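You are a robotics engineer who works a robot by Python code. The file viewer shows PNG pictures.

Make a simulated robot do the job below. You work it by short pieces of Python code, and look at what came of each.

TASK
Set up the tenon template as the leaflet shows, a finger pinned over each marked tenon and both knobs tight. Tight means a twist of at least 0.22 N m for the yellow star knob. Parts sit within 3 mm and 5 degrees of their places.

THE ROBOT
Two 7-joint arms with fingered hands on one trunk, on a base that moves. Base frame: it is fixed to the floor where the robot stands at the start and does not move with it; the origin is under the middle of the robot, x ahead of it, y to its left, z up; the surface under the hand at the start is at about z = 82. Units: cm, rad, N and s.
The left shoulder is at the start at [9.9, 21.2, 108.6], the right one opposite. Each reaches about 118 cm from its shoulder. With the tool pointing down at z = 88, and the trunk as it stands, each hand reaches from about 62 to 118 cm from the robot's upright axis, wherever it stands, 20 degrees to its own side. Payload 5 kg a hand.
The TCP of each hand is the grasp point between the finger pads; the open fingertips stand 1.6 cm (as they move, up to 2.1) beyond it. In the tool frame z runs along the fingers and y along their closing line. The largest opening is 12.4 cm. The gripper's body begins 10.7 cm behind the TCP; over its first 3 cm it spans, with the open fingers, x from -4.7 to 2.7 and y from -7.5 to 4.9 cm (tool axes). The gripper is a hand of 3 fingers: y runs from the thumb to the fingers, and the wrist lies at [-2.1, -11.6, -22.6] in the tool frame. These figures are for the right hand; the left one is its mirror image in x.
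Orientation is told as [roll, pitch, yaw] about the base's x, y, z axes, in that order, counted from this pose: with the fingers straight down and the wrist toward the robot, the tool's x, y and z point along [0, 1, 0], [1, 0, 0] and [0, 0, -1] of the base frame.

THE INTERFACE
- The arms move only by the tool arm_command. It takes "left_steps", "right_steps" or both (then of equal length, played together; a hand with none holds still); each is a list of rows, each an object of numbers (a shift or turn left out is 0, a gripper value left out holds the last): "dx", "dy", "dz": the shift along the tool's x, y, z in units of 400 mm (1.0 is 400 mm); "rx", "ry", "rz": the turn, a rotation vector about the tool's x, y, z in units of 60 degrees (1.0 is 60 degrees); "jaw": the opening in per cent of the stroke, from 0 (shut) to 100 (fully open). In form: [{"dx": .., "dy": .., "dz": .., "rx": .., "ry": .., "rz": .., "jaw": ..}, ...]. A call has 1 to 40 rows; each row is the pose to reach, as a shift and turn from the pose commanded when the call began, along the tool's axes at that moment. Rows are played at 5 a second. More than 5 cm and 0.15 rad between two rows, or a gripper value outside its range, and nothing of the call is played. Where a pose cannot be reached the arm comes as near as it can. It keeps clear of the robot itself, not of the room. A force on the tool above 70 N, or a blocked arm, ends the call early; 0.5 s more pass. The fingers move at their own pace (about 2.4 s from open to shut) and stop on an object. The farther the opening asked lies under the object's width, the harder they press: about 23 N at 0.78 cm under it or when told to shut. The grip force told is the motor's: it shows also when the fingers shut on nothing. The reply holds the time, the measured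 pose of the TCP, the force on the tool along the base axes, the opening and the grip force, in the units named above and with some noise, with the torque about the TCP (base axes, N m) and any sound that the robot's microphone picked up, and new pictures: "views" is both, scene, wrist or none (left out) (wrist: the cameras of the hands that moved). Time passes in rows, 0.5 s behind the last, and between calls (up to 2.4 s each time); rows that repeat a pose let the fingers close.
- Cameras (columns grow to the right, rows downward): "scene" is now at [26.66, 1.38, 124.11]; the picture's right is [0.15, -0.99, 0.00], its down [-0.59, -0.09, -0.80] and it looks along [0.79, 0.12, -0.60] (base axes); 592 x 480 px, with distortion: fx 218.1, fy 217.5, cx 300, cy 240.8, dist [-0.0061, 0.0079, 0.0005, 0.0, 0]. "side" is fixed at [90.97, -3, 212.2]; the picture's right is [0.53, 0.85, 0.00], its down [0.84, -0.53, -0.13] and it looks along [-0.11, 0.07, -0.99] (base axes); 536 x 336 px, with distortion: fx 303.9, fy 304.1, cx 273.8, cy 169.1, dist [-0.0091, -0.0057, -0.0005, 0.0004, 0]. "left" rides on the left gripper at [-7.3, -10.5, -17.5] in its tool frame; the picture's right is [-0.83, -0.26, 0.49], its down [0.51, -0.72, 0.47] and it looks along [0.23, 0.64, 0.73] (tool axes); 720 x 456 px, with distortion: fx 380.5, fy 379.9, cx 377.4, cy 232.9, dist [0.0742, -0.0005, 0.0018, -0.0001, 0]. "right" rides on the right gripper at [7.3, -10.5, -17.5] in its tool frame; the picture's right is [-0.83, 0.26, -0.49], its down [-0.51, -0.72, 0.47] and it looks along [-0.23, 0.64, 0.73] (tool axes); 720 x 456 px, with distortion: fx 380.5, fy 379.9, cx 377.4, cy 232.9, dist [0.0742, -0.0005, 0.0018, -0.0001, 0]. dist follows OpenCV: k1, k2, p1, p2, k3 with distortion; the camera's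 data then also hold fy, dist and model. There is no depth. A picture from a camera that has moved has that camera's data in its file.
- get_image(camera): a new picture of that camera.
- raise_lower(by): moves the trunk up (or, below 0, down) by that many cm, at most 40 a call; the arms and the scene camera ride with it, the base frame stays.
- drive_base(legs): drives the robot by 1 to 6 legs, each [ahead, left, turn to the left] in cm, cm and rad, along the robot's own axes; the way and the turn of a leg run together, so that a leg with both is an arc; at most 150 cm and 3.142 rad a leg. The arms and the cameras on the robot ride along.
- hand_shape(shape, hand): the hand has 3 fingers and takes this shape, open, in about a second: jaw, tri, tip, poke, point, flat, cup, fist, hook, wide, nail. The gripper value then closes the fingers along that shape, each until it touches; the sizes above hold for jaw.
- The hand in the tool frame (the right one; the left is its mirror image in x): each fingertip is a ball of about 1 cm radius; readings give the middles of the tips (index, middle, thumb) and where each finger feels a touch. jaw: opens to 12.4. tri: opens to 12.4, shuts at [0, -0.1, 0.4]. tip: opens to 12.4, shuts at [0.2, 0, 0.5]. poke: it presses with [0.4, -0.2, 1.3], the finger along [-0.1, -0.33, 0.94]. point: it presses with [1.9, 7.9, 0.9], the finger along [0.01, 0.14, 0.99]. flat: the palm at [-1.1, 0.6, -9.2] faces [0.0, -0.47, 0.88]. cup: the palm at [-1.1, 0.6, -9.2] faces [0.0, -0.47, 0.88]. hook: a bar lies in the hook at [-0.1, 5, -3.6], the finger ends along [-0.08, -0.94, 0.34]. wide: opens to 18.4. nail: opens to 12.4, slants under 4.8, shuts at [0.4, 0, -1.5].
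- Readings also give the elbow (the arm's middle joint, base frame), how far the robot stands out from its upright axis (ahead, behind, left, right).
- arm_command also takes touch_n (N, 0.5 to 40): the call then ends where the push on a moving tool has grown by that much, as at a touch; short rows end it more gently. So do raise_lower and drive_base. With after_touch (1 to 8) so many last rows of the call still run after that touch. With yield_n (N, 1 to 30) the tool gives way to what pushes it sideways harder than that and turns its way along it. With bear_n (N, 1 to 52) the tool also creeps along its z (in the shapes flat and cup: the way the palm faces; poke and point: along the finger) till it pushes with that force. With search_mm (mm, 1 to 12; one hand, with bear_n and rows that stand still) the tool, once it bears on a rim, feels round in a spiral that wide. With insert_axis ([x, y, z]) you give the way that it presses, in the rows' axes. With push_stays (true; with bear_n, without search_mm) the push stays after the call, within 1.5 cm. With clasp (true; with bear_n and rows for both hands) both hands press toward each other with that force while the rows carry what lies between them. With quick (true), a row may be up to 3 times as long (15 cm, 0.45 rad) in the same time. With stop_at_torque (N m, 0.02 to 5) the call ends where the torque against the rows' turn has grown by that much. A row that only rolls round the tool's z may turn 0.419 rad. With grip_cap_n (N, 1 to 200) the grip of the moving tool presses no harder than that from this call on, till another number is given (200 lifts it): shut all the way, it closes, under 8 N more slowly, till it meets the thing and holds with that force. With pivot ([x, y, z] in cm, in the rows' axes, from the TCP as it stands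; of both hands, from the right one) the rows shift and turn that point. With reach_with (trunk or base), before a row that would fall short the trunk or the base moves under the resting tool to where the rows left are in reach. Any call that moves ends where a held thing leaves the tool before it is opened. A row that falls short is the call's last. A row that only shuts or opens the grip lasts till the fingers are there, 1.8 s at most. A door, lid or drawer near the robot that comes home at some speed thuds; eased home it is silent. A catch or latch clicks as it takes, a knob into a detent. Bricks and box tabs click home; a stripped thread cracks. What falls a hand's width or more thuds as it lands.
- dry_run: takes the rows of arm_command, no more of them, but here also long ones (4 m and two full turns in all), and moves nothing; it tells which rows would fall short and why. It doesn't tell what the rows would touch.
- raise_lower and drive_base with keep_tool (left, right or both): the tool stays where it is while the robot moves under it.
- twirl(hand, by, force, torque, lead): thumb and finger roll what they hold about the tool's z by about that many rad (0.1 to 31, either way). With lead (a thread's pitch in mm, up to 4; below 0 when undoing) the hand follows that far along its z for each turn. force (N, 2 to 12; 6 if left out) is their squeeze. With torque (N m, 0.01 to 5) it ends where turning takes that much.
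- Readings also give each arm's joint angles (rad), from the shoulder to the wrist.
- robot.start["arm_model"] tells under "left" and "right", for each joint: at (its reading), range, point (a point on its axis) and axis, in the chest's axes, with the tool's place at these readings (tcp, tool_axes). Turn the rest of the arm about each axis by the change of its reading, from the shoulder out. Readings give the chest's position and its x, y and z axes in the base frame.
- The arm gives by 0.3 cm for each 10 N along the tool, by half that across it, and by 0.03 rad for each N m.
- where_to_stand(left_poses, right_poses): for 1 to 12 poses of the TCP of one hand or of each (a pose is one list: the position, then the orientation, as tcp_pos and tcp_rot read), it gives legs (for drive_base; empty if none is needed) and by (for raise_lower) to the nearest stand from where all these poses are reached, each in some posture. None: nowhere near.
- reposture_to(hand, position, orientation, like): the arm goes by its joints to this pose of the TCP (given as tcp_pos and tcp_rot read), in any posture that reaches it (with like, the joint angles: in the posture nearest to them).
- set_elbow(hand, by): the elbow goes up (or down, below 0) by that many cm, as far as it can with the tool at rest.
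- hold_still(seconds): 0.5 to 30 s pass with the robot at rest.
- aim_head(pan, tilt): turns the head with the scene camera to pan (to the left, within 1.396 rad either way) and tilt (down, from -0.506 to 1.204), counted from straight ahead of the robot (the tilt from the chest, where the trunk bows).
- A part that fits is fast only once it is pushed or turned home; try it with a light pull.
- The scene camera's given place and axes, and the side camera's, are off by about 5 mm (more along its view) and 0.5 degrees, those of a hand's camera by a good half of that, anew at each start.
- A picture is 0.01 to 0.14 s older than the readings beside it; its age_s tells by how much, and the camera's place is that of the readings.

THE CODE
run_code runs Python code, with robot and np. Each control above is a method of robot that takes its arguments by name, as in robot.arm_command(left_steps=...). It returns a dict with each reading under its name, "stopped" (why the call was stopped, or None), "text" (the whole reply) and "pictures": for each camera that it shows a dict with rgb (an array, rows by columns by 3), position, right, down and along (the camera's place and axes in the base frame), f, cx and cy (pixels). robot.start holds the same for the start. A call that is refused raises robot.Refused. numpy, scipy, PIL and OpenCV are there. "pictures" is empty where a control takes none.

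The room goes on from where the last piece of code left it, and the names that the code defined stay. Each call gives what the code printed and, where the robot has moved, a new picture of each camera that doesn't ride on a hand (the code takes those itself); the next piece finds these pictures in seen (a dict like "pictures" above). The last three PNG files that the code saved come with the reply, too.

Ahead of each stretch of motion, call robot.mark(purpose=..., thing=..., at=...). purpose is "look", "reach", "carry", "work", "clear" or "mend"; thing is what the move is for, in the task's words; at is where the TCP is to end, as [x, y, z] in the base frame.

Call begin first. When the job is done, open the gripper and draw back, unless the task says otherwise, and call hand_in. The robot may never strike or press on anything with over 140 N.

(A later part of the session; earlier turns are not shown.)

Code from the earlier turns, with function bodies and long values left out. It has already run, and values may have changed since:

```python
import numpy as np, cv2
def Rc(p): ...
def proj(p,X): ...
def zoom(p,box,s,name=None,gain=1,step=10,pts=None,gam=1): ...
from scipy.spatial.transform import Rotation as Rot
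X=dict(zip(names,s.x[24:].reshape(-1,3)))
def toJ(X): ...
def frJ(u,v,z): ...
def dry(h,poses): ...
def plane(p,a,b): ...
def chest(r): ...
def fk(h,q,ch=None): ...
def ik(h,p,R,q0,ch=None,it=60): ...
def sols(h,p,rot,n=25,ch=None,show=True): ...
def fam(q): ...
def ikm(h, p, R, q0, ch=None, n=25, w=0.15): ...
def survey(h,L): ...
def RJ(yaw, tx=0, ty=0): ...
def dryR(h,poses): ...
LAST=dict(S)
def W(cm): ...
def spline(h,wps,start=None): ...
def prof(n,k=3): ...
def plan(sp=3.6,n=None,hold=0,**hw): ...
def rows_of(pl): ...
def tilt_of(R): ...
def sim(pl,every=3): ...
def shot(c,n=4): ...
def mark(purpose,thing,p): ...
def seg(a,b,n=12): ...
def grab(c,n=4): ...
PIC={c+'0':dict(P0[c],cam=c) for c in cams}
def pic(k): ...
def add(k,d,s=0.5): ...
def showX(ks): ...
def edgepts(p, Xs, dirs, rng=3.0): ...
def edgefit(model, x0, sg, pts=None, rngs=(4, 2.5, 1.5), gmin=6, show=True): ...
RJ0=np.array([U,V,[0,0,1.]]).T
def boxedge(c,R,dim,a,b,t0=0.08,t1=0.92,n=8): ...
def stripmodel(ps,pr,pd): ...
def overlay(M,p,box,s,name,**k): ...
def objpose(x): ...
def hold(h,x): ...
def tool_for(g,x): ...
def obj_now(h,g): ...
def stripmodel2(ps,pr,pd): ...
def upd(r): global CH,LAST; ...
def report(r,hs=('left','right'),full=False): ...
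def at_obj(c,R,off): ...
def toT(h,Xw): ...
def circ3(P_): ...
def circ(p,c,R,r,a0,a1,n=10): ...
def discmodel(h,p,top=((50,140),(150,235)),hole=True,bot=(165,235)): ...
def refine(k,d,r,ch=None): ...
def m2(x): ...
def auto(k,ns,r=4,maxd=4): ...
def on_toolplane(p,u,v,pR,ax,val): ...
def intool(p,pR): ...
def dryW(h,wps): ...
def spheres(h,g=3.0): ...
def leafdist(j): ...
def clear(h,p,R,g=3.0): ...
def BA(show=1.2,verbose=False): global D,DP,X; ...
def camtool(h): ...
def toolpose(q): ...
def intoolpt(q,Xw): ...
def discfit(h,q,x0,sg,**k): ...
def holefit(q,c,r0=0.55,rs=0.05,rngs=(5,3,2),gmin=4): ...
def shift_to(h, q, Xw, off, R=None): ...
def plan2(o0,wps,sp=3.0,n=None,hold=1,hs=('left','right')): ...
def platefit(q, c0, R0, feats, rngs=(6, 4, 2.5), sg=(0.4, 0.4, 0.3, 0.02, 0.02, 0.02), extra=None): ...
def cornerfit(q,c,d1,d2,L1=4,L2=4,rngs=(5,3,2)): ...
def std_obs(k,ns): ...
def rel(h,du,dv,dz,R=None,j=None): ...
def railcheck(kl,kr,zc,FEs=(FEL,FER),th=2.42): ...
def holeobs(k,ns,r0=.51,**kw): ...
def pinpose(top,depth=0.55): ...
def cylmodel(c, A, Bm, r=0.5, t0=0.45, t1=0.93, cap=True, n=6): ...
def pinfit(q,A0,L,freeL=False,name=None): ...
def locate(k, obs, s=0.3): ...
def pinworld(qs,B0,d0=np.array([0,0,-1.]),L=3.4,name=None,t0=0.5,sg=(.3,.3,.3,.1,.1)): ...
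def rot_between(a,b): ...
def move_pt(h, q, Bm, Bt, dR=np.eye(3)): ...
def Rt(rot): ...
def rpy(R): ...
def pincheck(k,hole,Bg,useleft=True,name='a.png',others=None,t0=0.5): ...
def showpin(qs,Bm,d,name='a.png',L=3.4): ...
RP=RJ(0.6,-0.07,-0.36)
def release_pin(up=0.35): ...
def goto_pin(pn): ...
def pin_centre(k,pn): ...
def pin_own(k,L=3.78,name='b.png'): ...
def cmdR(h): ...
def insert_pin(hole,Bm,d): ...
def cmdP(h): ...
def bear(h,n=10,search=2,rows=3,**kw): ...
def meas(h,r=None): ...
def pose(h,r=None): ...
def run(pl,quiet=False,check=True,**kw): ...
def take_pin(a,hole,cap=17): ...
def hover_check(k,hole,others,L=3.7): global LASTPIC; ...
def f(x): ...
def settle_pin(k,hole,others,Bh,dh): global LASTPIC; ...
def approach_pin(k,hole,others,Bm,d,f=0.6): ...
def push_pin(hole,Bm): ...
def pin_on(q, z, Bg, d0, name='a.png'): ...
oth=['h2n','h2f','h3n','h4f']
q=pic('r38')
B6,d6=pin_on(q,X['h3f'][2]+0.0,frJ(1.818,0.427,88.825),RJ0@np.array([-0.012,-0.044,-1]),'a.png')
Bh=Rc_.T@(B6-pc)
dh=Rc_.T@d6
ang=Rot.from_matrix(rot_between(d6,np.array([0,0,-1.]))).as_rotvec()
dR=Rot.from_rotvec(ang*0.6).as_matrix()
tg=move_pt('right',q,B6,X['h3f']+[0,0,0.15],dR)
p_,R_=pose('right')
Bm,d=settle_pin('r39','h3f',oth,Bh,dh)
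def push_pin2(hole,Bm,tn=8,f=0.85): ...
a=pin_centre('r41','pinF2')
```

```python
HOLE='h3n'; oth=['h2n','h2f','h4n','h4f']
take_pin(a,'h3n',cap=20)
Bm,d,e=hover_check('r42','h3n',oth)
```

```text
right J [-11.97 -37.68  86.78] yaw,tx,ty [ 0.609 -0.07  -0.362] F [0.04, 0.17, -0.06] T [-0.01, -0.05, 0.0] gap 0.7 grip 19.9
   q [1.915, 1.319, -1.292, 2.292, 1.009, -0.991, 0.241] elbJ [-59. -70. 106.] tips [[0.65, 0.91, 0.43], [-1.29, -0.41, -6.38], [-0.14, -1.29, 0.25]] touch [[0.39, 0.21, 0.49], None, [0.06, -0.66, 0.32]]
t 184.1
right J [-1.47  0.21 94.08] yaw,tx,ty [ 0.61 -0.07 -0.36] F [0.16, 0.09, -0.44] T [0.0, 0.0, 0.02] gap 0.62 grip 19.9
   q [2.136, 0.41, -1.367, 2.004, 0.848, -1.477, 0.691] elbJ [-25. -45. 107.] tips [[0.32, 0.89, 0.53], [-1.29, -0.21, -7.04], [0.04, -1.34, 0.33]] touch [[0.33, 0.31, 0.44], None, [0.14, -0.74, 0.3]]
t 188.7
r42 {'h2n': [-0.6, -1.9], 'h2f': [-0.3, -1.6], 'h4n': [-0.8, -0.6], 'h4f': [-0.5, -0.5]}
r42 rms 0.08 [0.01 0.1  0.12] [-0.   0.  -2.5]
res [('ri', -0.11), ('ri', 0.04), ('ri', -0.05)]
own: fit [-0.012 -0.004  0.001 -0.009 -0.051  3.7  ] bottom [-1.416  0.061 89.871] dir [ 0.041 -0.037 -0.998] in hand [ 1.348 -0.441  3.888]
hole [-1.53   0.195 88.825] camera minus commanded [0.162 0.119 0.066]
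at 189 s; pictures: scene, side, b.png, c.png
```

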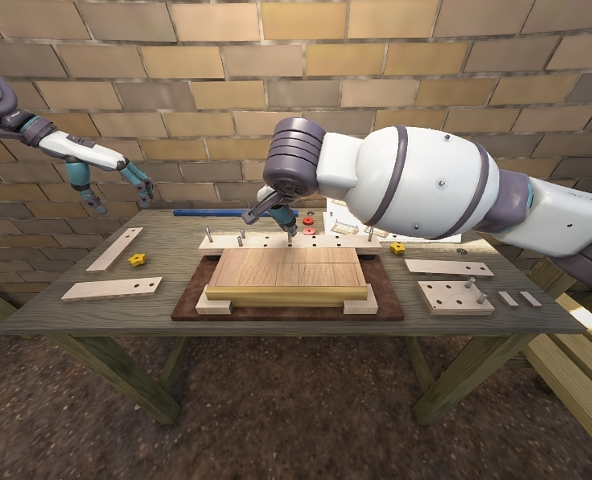

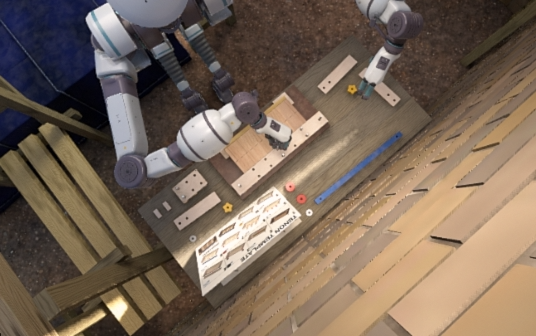

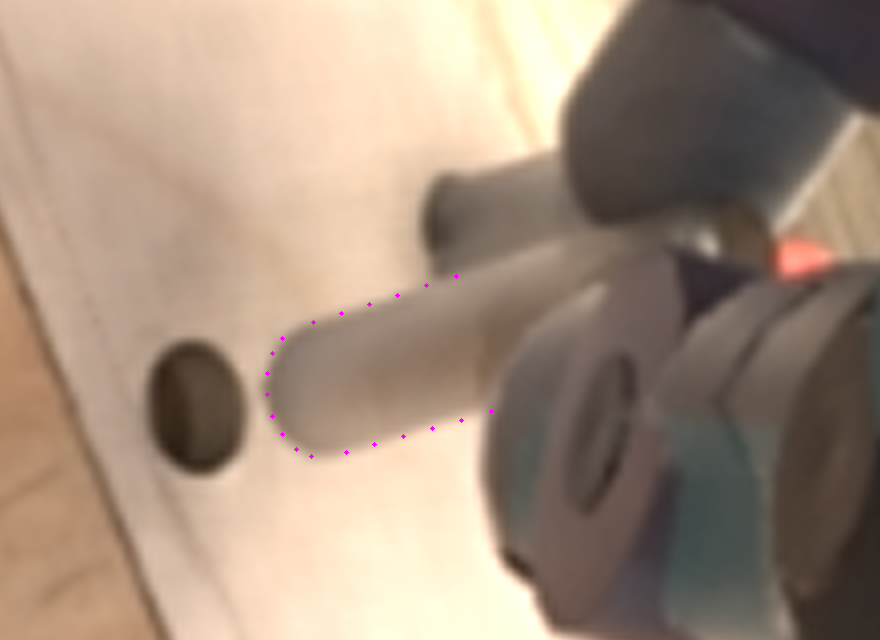

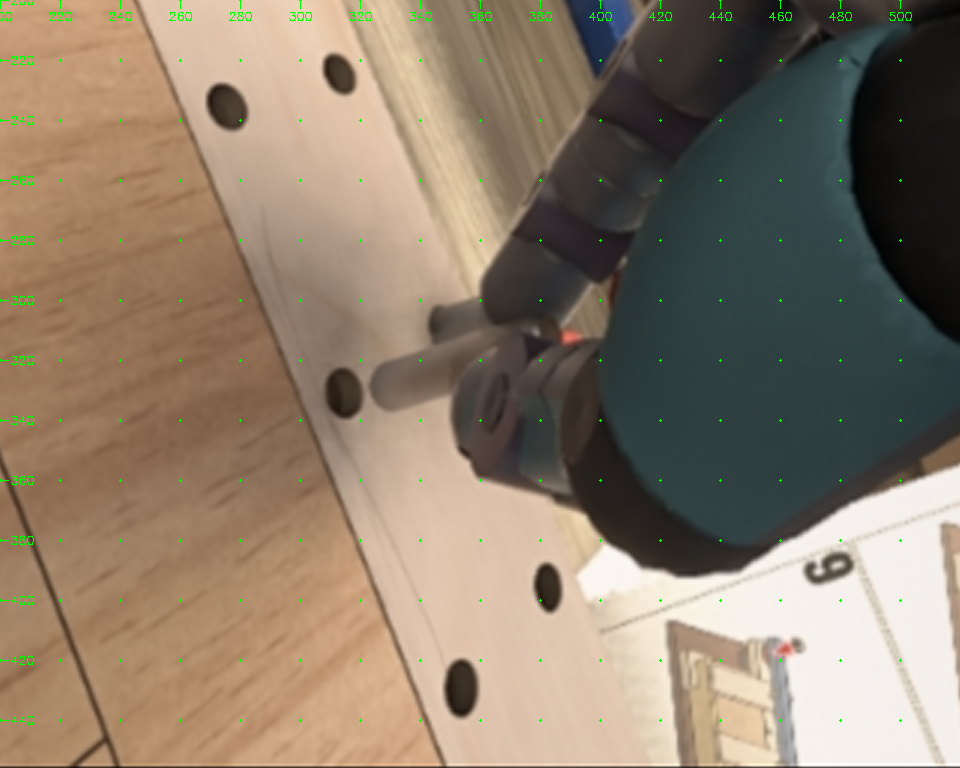

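```python
B2,d2=pinworld([pic('r42'),pic('sr42')],Bm,d,name='a.png',sg=(.2,.2,.2,.03,.03))
print(toJ(B2),RJ0.T@d2)
```

```text
res [('ri', -0.03), ('ri', -0.02), ('ri', -0.04), ('sc', 0.16), ('sc', 0.18), ('sc', -0.29)]
[-1.186 -0.007 89.629] [ 0.038 -0.053 -0.998]
at 189 s; pictures: a.png
```

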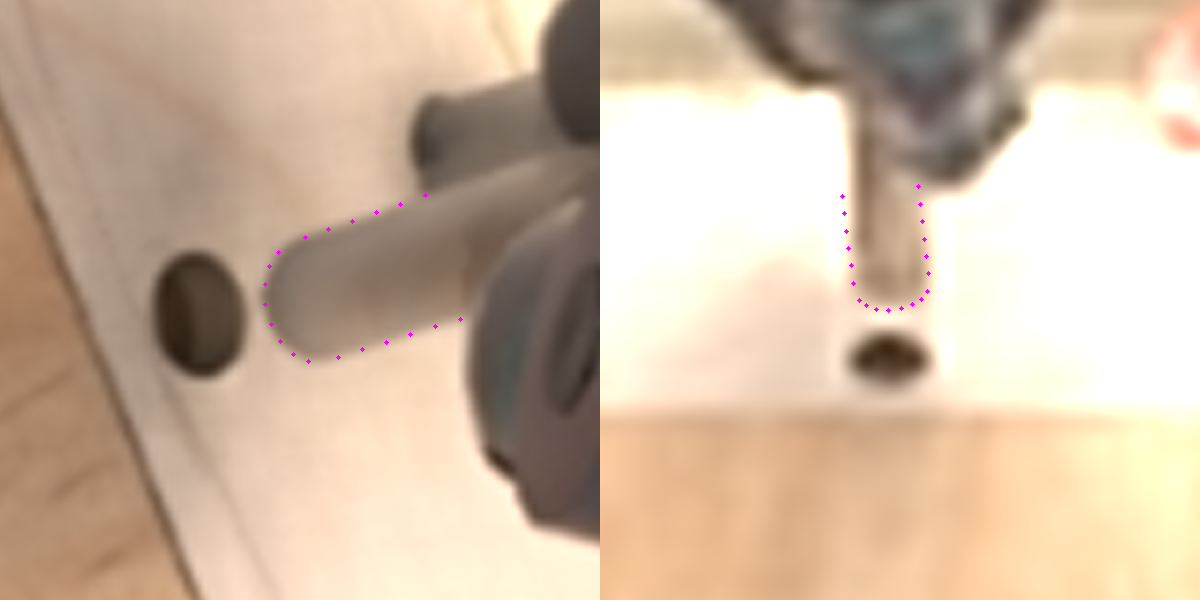

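```python
Bm,d=approach_pin('r42','h3n',oth,Bm,d)
q=pic('r42b'); ray=X['h3n']-q['position']; ray/=np.linalg.norm(ray); print(RJ0.T@ray)
```

```text
r42b {'h2n': [2.1, 1.4], 'h2f': [2.0, 1.4], 'h4n': [2.4, 3.3], 'h4f': [2.3, 2.9]}
r42b rms 0.09 [-0.14 -0.07  0.17] [ 1.6 -0.8 -0.8]
need [ 0.078 -0.041 -0.302] dir [ 0.009 -0.016 -1.   ] e [0.113 0.164 0.037]
[ 0.663 -0.158 -0.732]
at 190 s; pictures: scene, side, a.png
```

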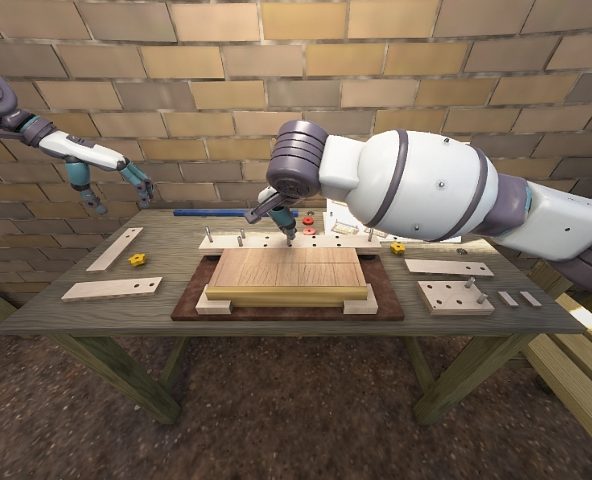

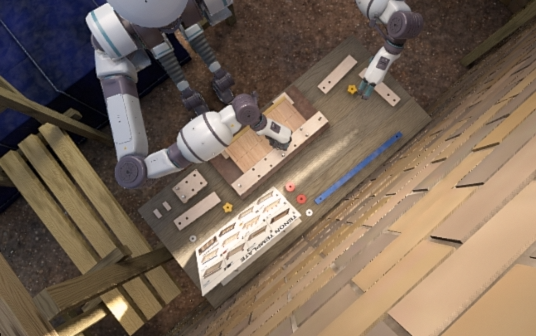

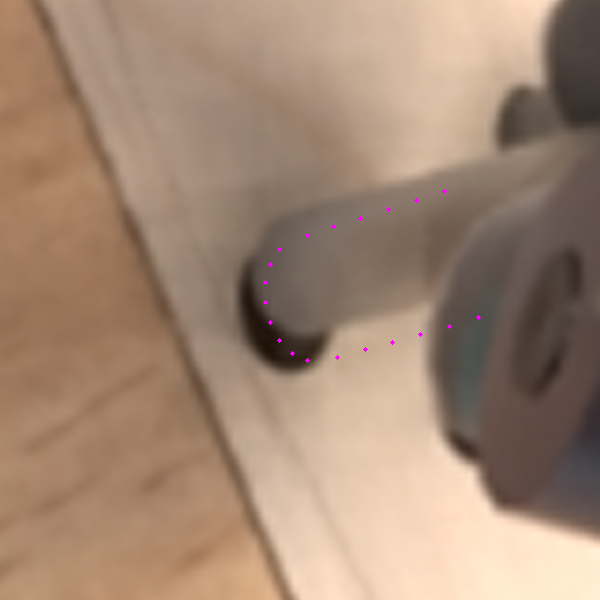

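```python
print(LAST['right_fingertips'],LAST['right_touch'])
r=robot.get_image(camera='right'); print({k:v for k,v in r.items() if k!='pictures' and 'right' in k and ('tips' in k or 'touch' in k or 'force' in k)})
Bm,d,e=hover_check('r43','h3n',oth); print('need',toJ(X['h3n'])-toJ(Bm))
```

```text
[[0.22, 1.11, 0.62], [-1.29, -0.21, -7.04], [0.35, -1.42, 0.29]] [[0.3, 0.33, 0.52], None, [0.3, -0.67, 0.42]]
{}
r43 {'h2n': [2.1, 1.4], 'h2f': [2.0, 1.4], 'h4n': [2.4, 3.3], 'h4f': [2.3, 2.9]}
r43 rms 0.09 [-0.14 -0.07  0.17] [ 1.6 -0.8 -0.8]
res [('ri', -0.41), ('ri', -0.28), ('ri', -0.06)]
own: fit [ 0.087  0.114 -0.002  0.038 -0.018  3.705] bottom [-1.745  0.444 88.991] dir [-0.046 -0.013 -0.999] in hand [ 1.627 -0.443  3.937]
hole [-1.53   0.195 88.825] camera minus commanded [0.113 0.164 0.037]
need [ 0.216 -0.249 -0.166]
at 190 s; pictures: b.png, c.png
```

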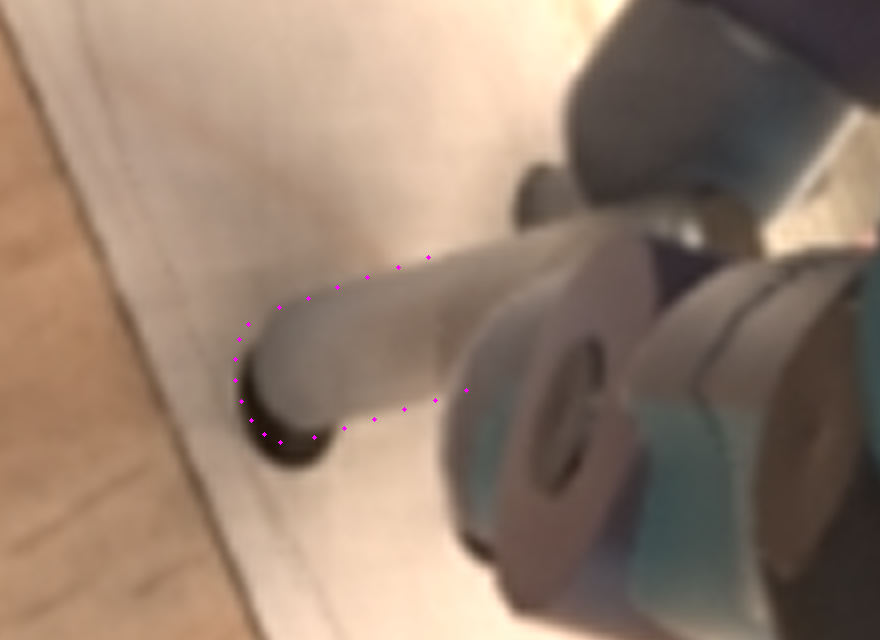

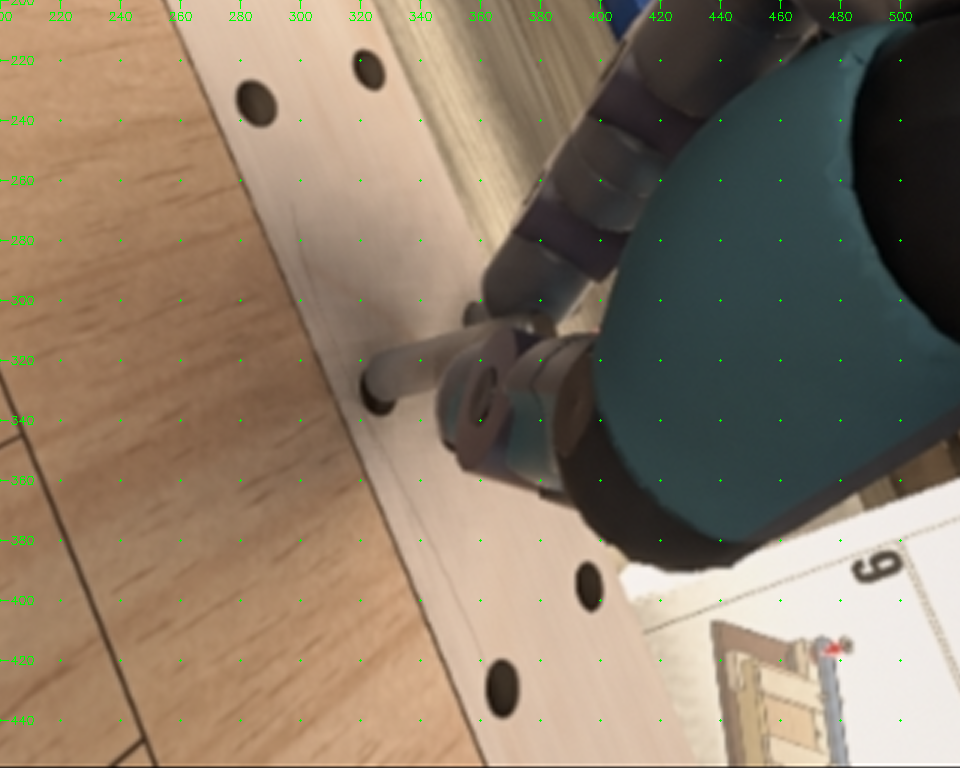

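```python
def pin_refit(k,Bg,d0,name='a.png',sz=0.05,rngs=(2,1.5,1.2)):
    q=pic(k)
    def ends(x):
        Bm=Bg+x[:3]; d=Rot.from_rotvec([x[3],x[4],0]).as_matrix()@d0; return Bm-d*3.4,Bm
    m=lambda x:cylmodel(q,*ends(x),t0=0.5,t1=0.88)
    x=edgefit(m,np.zeros(5),[.2,.2,sz,.04,.04],gmin=3,rngs=rngs); A,Bm=ends(x); d=(Bm-A)/3.4
    uv=np.round(proj(q,Bm)); zoom(q,np.r_[uv-30,uv+30],12,name,step=0,gain=1.3,pts=np.vstack([proj(q,Xs) for q_,Xs,ds in m(x)]+[proj(q,circ(q,X[HOLE],np.eye(3),.51,0,6.28,25)[1])]))
    print('need',toJ(X[HOLE])-toJ(Bm),'dir',RJ0.T@d); return Bm,d
Bm,d=pin_refit('r43',X['h3n']+RJ0@np.array([-0.08,0.25,0.25]),RJ0@np.array([0,-0.02,-1]))
```

```text
res [('ri', -0.08), ('ri', 0.04), ('ri', -0.16)]
need [ 0.066 -0.267 -0.246] dir [ 0.01   0.007 -1.   ]
at 190 s; pictures: a.png
```

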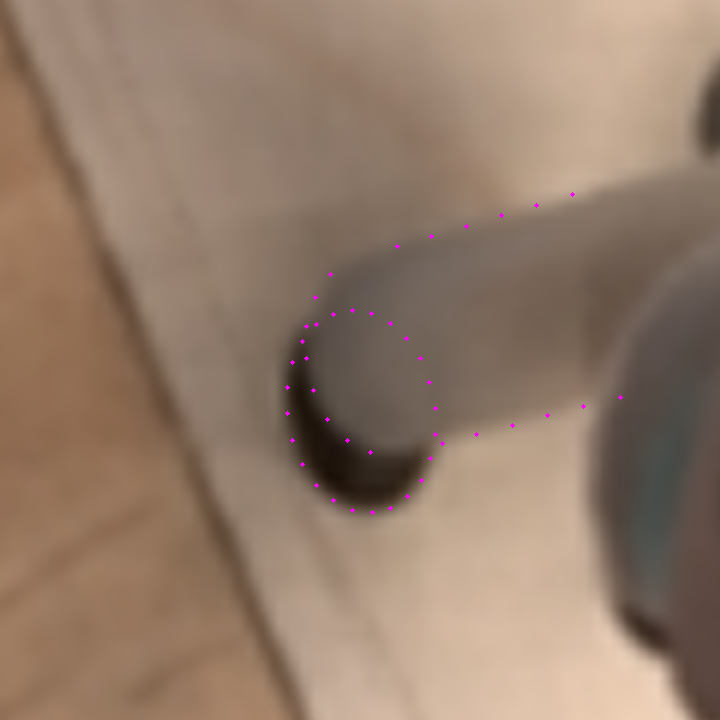

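```python
dep=push_pin2('h3n',Bm,f=0.97)
PIC['r44']=grab('right'); zoom(PIC['r44'],(280,270,400,370),7,'c.png',step=0,gain=1.3)
```

```text
STOPPED: stopped in row 12 (right hand): the force on the tool changed by as much as was asked; the commanded pose now lies on the row's line, as far along as the tool got
right J [-1.72  0.18 91.38] yaw,tx,ty [ 0.609 -0.06  -0.325] F [-6.3, 1.5, -1.0] T [0.17, 0.02, -0.01] gap 0.29 grip 20.5
   q [2.101, 0.424, -1.379, 2.004, 0.843, -1.442, 0.7] elbJ [-25. -46. 105.] tips [[1.17, 0.05, 0.22], [-1.29, -0.21, -7.04], [-0.2, -1.01, 0.15]] touch [[0.66, 0.21, 1.17], None, [-0.1, -0.2, 0.16]]
t 192.8
depth 1.72
at 193 s; pictures: scene, side, c.png
```

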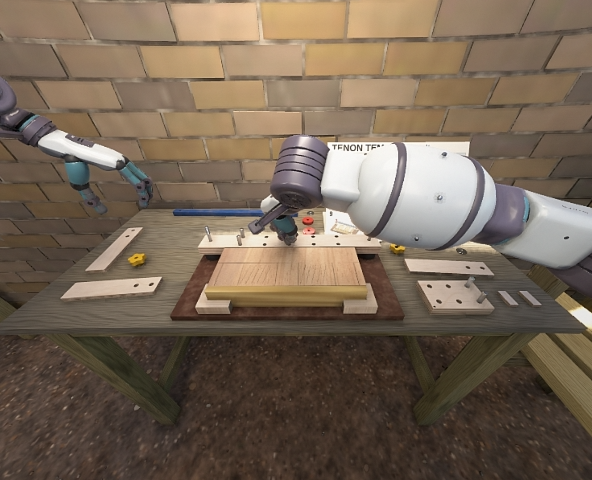

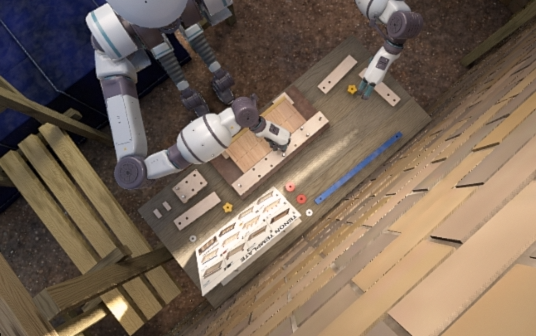

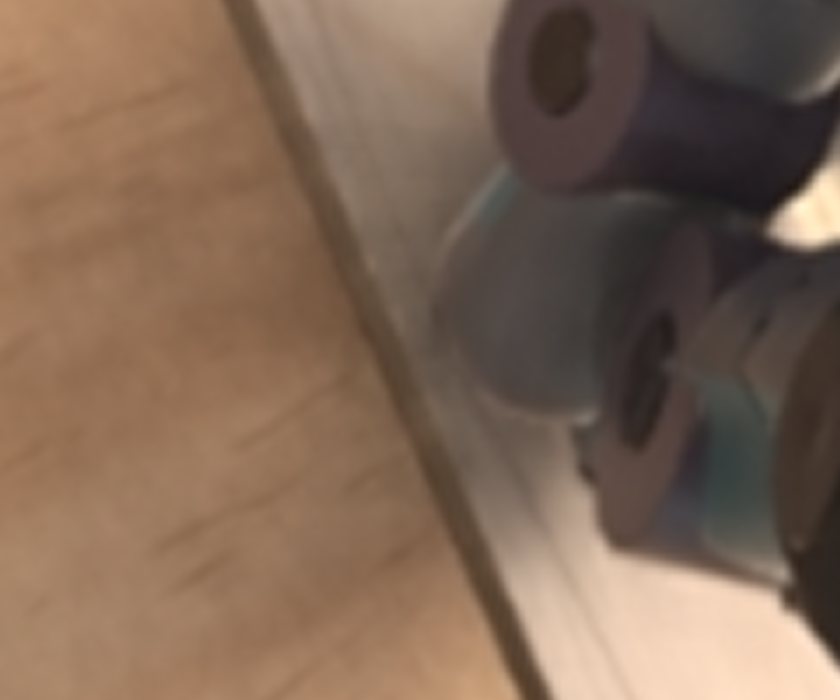

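```python
PIC['s44']=grab('scene',8); zoom(PIC['s44'],(265,205,325,255),14,'a.png',step=0,gain=0.9,pts=proj(pic('s44'),np.array([X['h3n'],X['h3f'],X['h3n']+[0,0,2.75],X['h3f']+[0,0,2.75]])))
PIC['d44']=grab('side',8); uv=proj(pic('d44'),X['h3n']); zoom(PIC['d44'],np.r_[uv-25,uv+25],14,'b.png',step=0,gain=1,pts=proj(pic('d44'),np.array([X['h3n'],X['h3f'],X['h3n']+[0,0,2.75],X['h3f']+[0,0,2.75]])))
zoom(PIC['r44'],(200,200,520,456),3,'c.png',step=20,gain=1.1,pts=proj(pic('r44'),np.array([X['h3n'],X['h3f'],X['h3n']+[0,0,2.75],X['h3f']+[0,0,2.75]])))
p_,R_=meas('right'); print(R_.T@(X['h3n']+[0,0,2.75]-p_),R_.T@(X['h3n']+[0,0,2.0]-p_))
```

```text
[-0.15   0.179 -0.144] [0.089 0.133 0.565]
at 193 s; pictures: a.png, b.png, c.png
```

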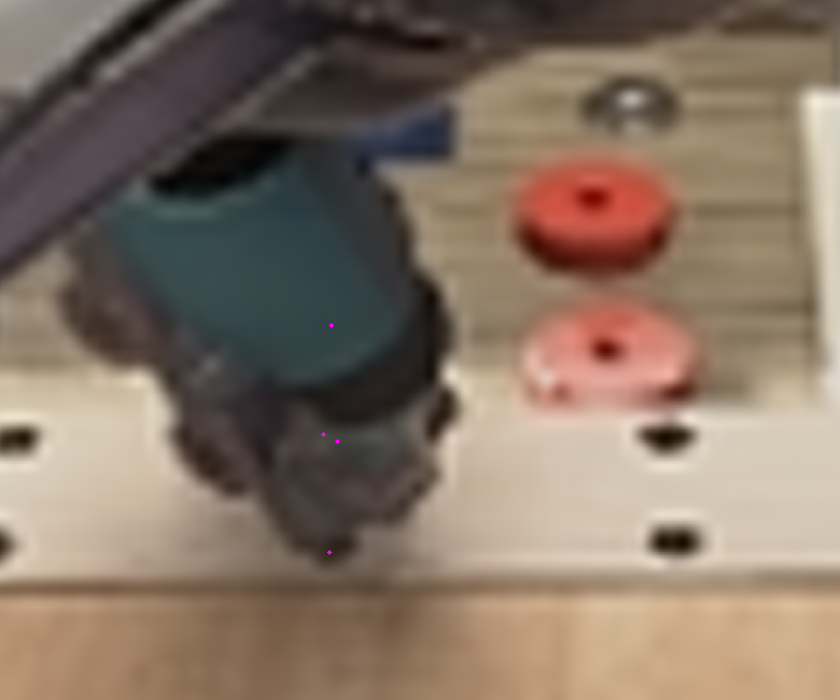

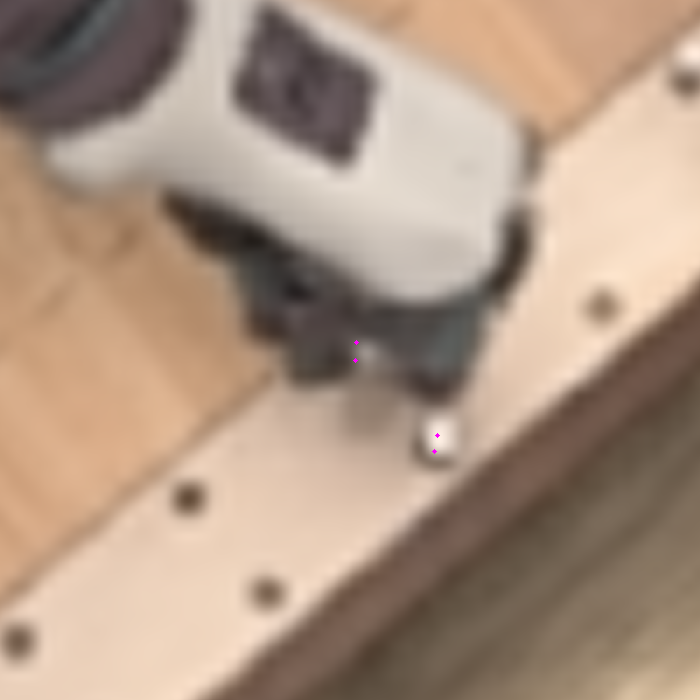

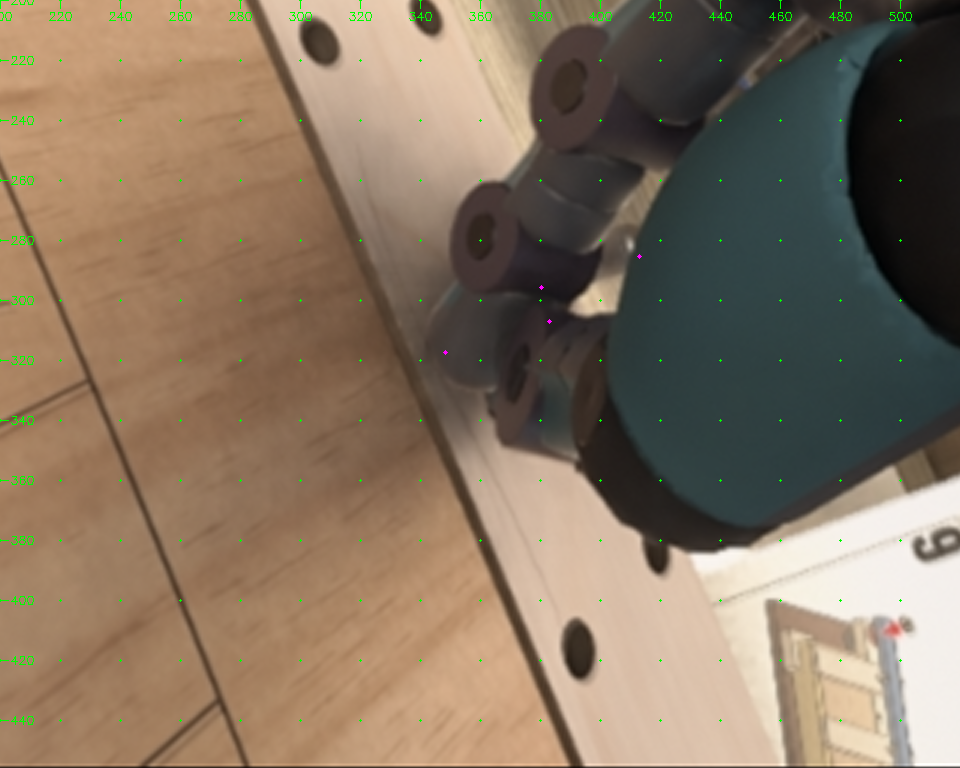

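```python
p_,R_=pose('right'); mark('clear','pin',p_+[0,0,5])
run({'right':[(p_+[0,0,0.05],R_,W(2.3)),(p_+[0,0,0.1],R_,W(2.3))]})
```

```text
right J [-2.77 -0.   91.49] yaw,tx,ty [ 0.617 -0.054 -0.326] F [-38.2, -14.9, -0.1] T [-0.07, 0.09, 0.06] gap 2.19 grip 0.0
   q [2.103, 0.426, -1.379, 2.019, 0.853, -1.454, 0.702] elbJ [-25. -46. 105.] tips [[0.47, 0.45, -0.16], [-1.33, -0.43, -5.66], [0.01, -2.22, 0.26]] touch [[-0.18, 1.07, 0.4], None, None]
t 195.4
at 195 s; pictures: scene, side
```

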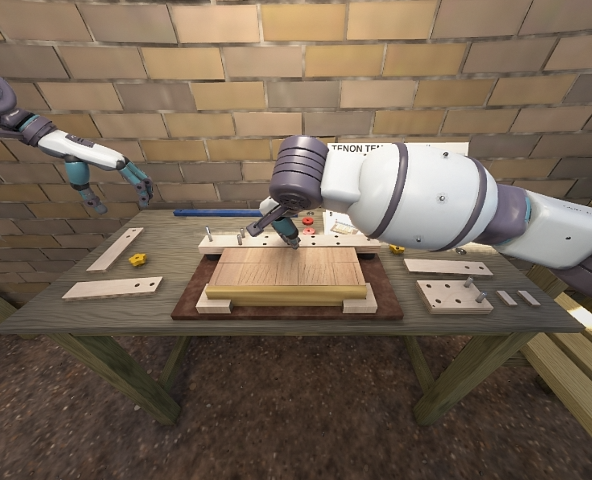

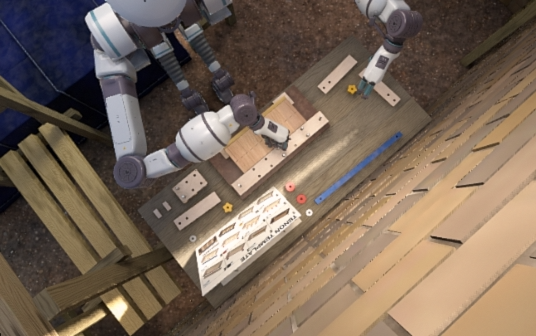

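```python
p_,R_=pose('right'); yv=R_[:,1].copy(); yv[2]=0; yv/=np.linalg.norm(yv); xv=np.array([-yv[1],yv[0],0])
print(RJ0.T@yv,RJ0.T@xv,R_[:,0]@xv)
mark('mend','pin',p_-2.7*yv)
run({'right':[(p_-s*yv+0.25*s*xv,R_,W(2.3)) for s in(0.9,1.8,2.4,2.7,2.7)]})
```

```text
[0.82  0.572 0.   ] [-0.572  0.82   0.   ] 0.9470835958323982
right J [-5.01 -0.92 91.59] yaw,tx,ty [ 0.616 -0.059 -0.326] F [-22.7, -8.0, 2.7] T [0.02, -0.01, 0.15] gap 2.75 grip 0.1
   q [2.096, 0.457, -1.368, 2.087, 0.848, -1.478, 0.724] elbJ [-26. -47. 105.] tips [[0.11, 2.5, 0.41], [-1.33, -0.43, -5.66], [-0.04, -2.3, 0.27]] touch [[-0.57, 3.34, 0.72], None, None]
t 196.9
at 197 s; pictures: scene, side
```

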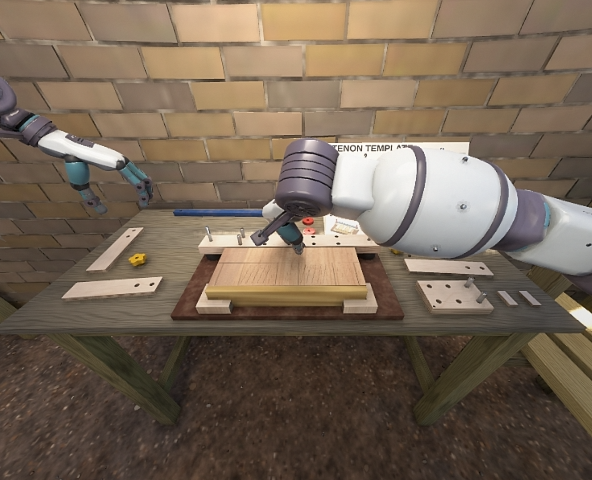

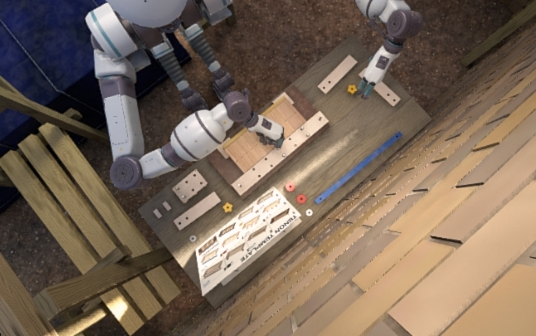

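```python
p_,R_=pose('right')
run({'right':[(p_-s*yv+0.2*s*xv,R_,W(2.3)) for s in(0.7,1.3,1.6,1.6)]})
PIC['r45']=grab('right'); zoom(PIC['r45'],(200,150,520,406),3,'c.png',step=20,gain=1.1,pts=proj(pic('r45'),np.array([X['h3n'],X['h3f'],X['h3n']+[0,0,2.75],X['h3f']+[0,0,2.75],X['h2n'],X['h2f'],X['h4n'],X['h4f']])))
```

```text
right J [-5.67 -1.62 91.44] yaw,tx,ty [ 0.614 -0.058 -0.325] F [-2.4, -0.7, 0.7] T [-0.01, 0.01, 0.05] gap 2.88 grip 0.1
   q [2.091, 0.475, -1.365, 2.121, 0.843, -1.492, 0.738] elbJ [-26. -48. 105.] tips [[-0.01, 3.31, 0.77], [-1.33, -0.43, -5.66], [-0.04, -2.3, 0.27]] touch [[-0.69, 4.21, 0.73], None, None]
t 198.2
at 199 s; pictures: scene, side, c.png
```

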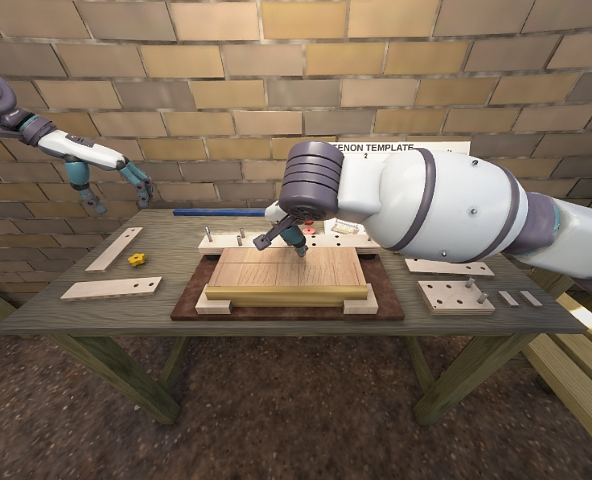

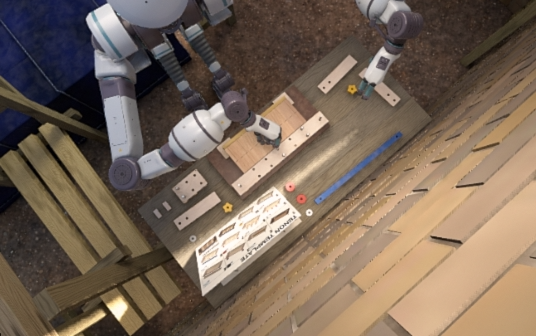

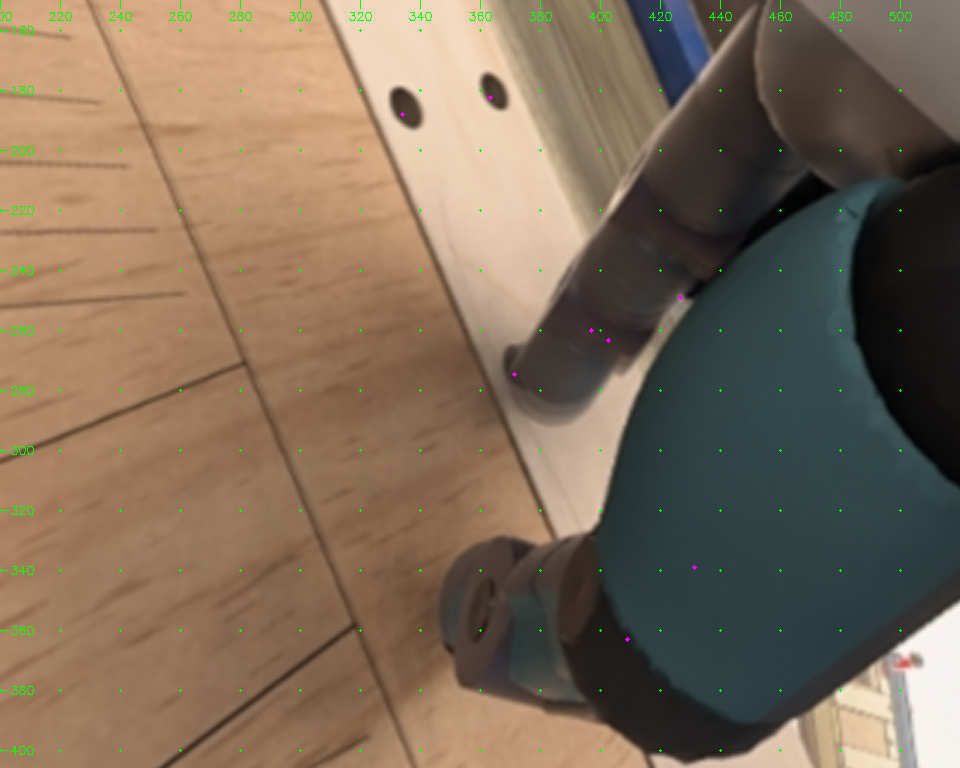

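```python
g=pinpose(X['pinN3'],0.6); p_,R_=pose('right'); j=toJ(p_); gj=toJ(g)
wps=[(p_-0.8*yv+[0,0,1.5],R_),(frJ(j[0]-2,j[1]-5,95.5),RP),(frJ(-10,-21,96.5),RP),(frJ(gj[0]+.3,gj[1]+1,92.5),RP),(g+[0,0,2.5],RP)]
mark('reach','pin',g)
run(plan(sp=4,right=wps,hold=1))
print(toJ(X['pinN3']),toJ(X['pinF3']))
PIC['r46']=grab('right'); zoom(PIC['r46'],(200,200,520,456),3,'c.png',step=20,gain=1.1,pts=proj(pic('r46'),np.array([X['pinN3'],X['pinF3']])))
PIC['s46']=grab('scene',8); zoom(PIC['s46'],(195,215,325,260),8,'a.png',step=0,gain=0.9,pts=proj(pic('s46'),np.array([X[n_]+[0,0,2.75] for n_ in('h1n','h1f','h3n','h3f')]+[X[n_] for n_ in('h2n','h2f','h4n','h4f')])))
```

```text
right J [-16.37 -42.16  89.08] yaw,tx,ty [ 0.611 -0.069 -0.361] F [-0.4, 0.6, -0.2] T [-0.01, 0.03, 0.03] gap 2.45 grip 0.1
   q [1.909, 1.482, -1.23, 2.337, 1.154, -0.948, 0.117] elbJ [-66. -71. 108.] tips [[0.21, 2.12, 0.45], [-1.33, -0.43, -5.66], [0.02, -2.21, 0.31]] touch None
t 202.2
[-16.378 -42.223  87.001] [-12.012 -42.207  86.999]
at 202 s; pictures: scene, side, c.png, a.png
```

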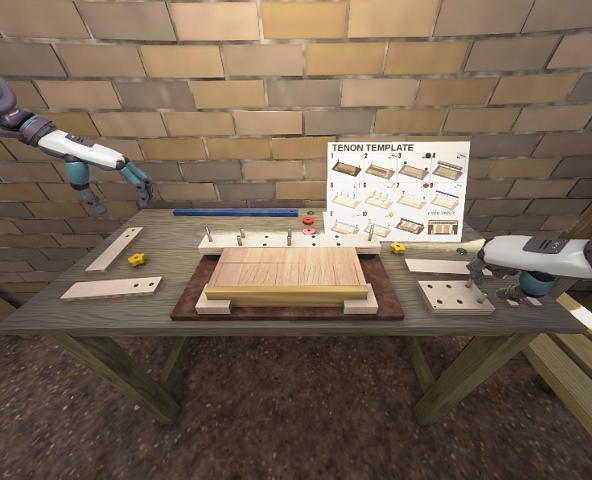

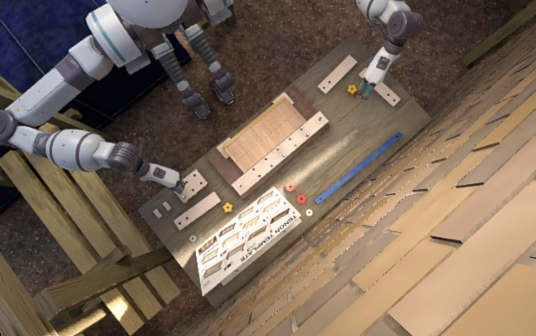

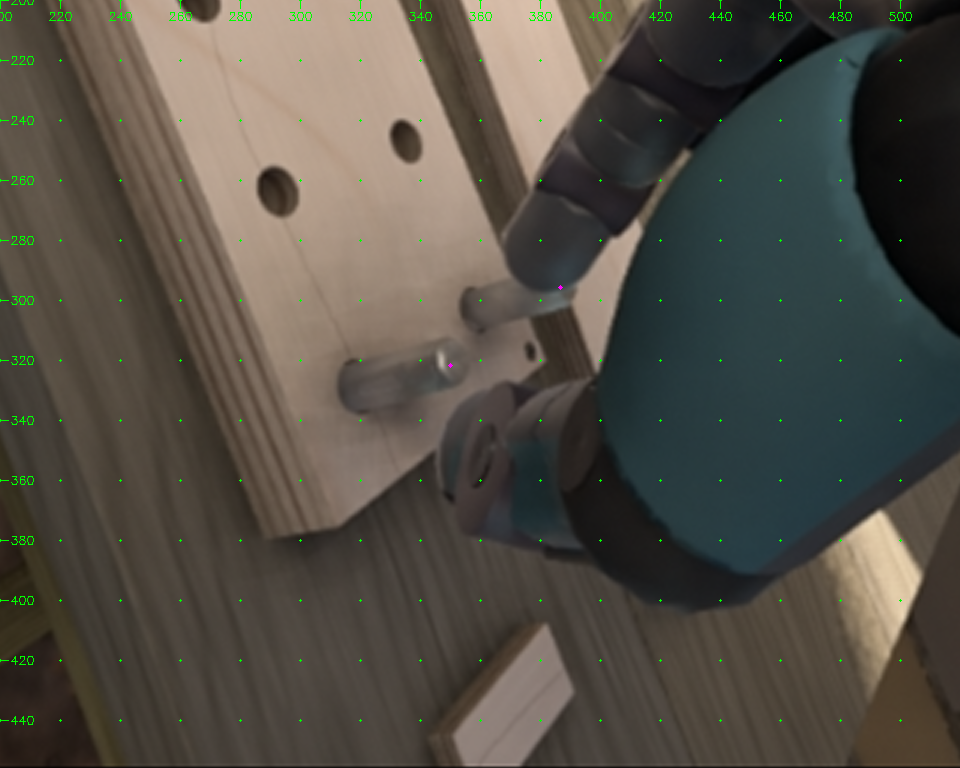

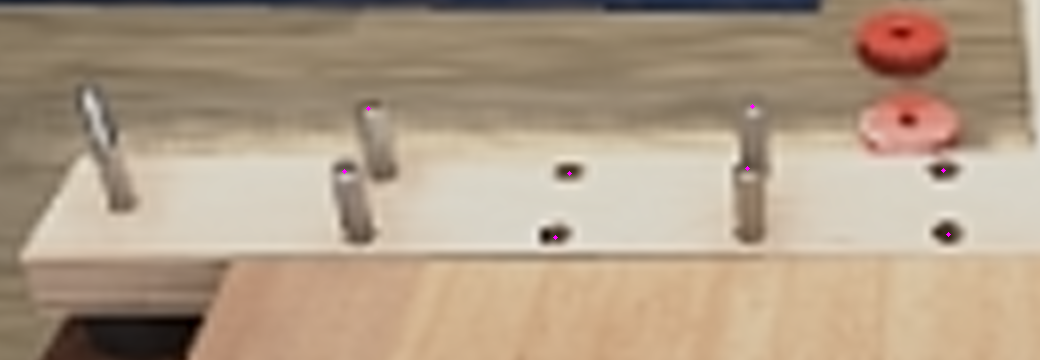

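```python
run(plan(n=3,right=[(g,RP)],hold=2))
a=pin_centre('r47','pinN3')
```

```text
right J [-16.22 -42.12  86.67] yaw,tx,ty [ 0.611 -0.069 -0.361] F [0.13, 0.39, -0.29] T [-0.01, 0.03, 0.01] gap 2.45 grip 0.1
   q [1.868, 1.478, -1.25, 2.335, 1.094, -0.911, 0.138] elbJ [-66. -71. 107.] tips [[0.21, 2.12, 0.45], [-1.33, -0.43, -5.66], [0.02, -2.21, 0.31]] touch None
t 203.3
res [('ri', -0.12), ('ri', -0.07), ('ri', -0.03)]
pin point in hand [ 0.229 -0.243  0.343] shift seen [0.031 0.016 0.046]
at 203 s; pictures: scene, side, c.png
```

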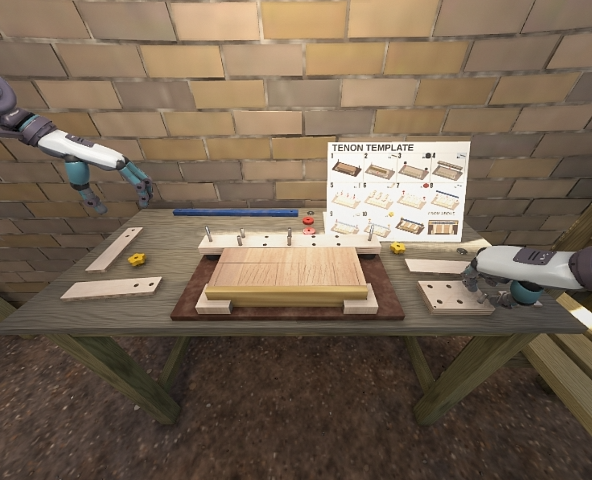

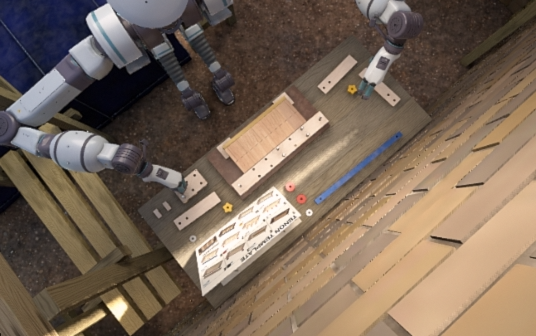

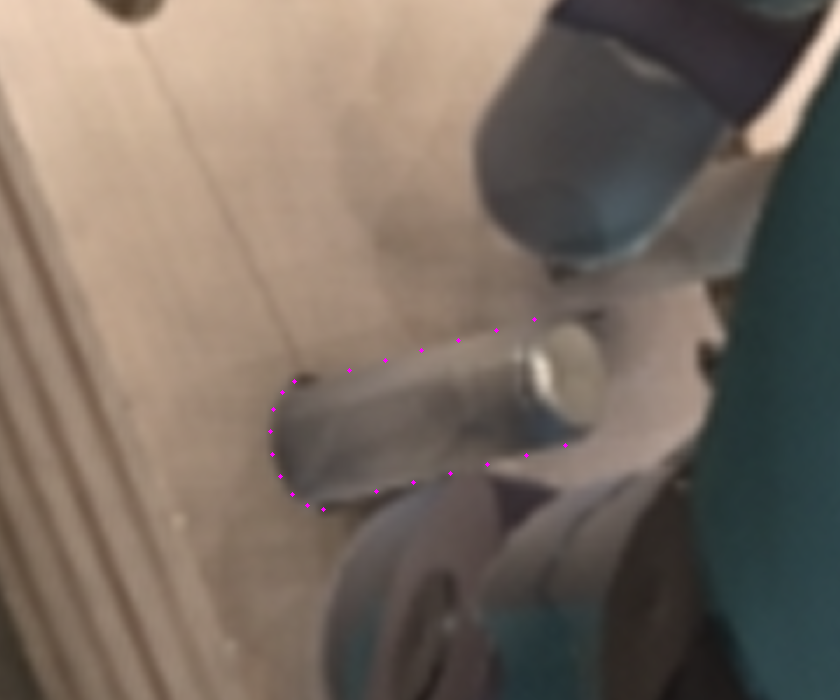

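```python
HOLE='h5f'; oth=['h4n','h4f','h5n']
take_pin(a,'h5f',cap=15)
Bm,d,e=hover_check('r48','h5f',oth)
```

```text
right J [-16.35 -42.17  86.85] yaw,tx,ty [ 0.611 -0.069 -0.361] F [-1.2, 0.0, 0.4] T [0.0, 0.02, 0.01] gap 1.43 grip 0.0
   q [1.868, 1.482, -1.25, 2.339, 1.094, -0.909, 0.14] elbJ [-66. -71. 107.] tips [[0.27, 1.44, 0.48], [-1.33, -0.43, -5.66], [-0.07, -1.84, 0.29]] touch None
t 204.0
right J [  2.37 -12.9   93.87] yaw,tx,ty [ 0.611 -0.069 -0.361] F [-0.07, -0.18, -0.22] T [-0.04, -0.03, -0.02] gap 0.64 grip 14.6
   q [2.091, 0.642, -1.311, 1.991, 0.915, -1.335, 0.48] elbJ [-31. -55. 105.] tips [[0.39, 1.03, 0.48], [-1.26, -0.28, -7.09], [0.09, -1.35, 0.32]] touch [[0.3, 0.26, 0.42], None, [0.08, -0.7, 0.39]]
t 208.4
r48 {'h4n': [1.4, -2.8], 'h4f': [1.2, -2.2], 'h5n': [1.2, -2.6]}
r48 rms 0.09 [-0.06  0.13  0.  ] [-0.3 -0.6 -0.9]
res [('ri', -0.11), ('ri', 0.13), ('ri', -0.48)]
own: fit [ 0.069  0.084  0.    -0.011 -0.026  3.723] bottom [  2.288 -12.842  89.637] dir [ 0.023 -0.016 -1.   ] in hand [ 1.48  -0.351  3.915]
hole [  2.124 -12.76   88.825] camera minus commanded [ 0.225  0.026 -0.102]
at 208 s; pictures: scene, side, b.png, c.png
```

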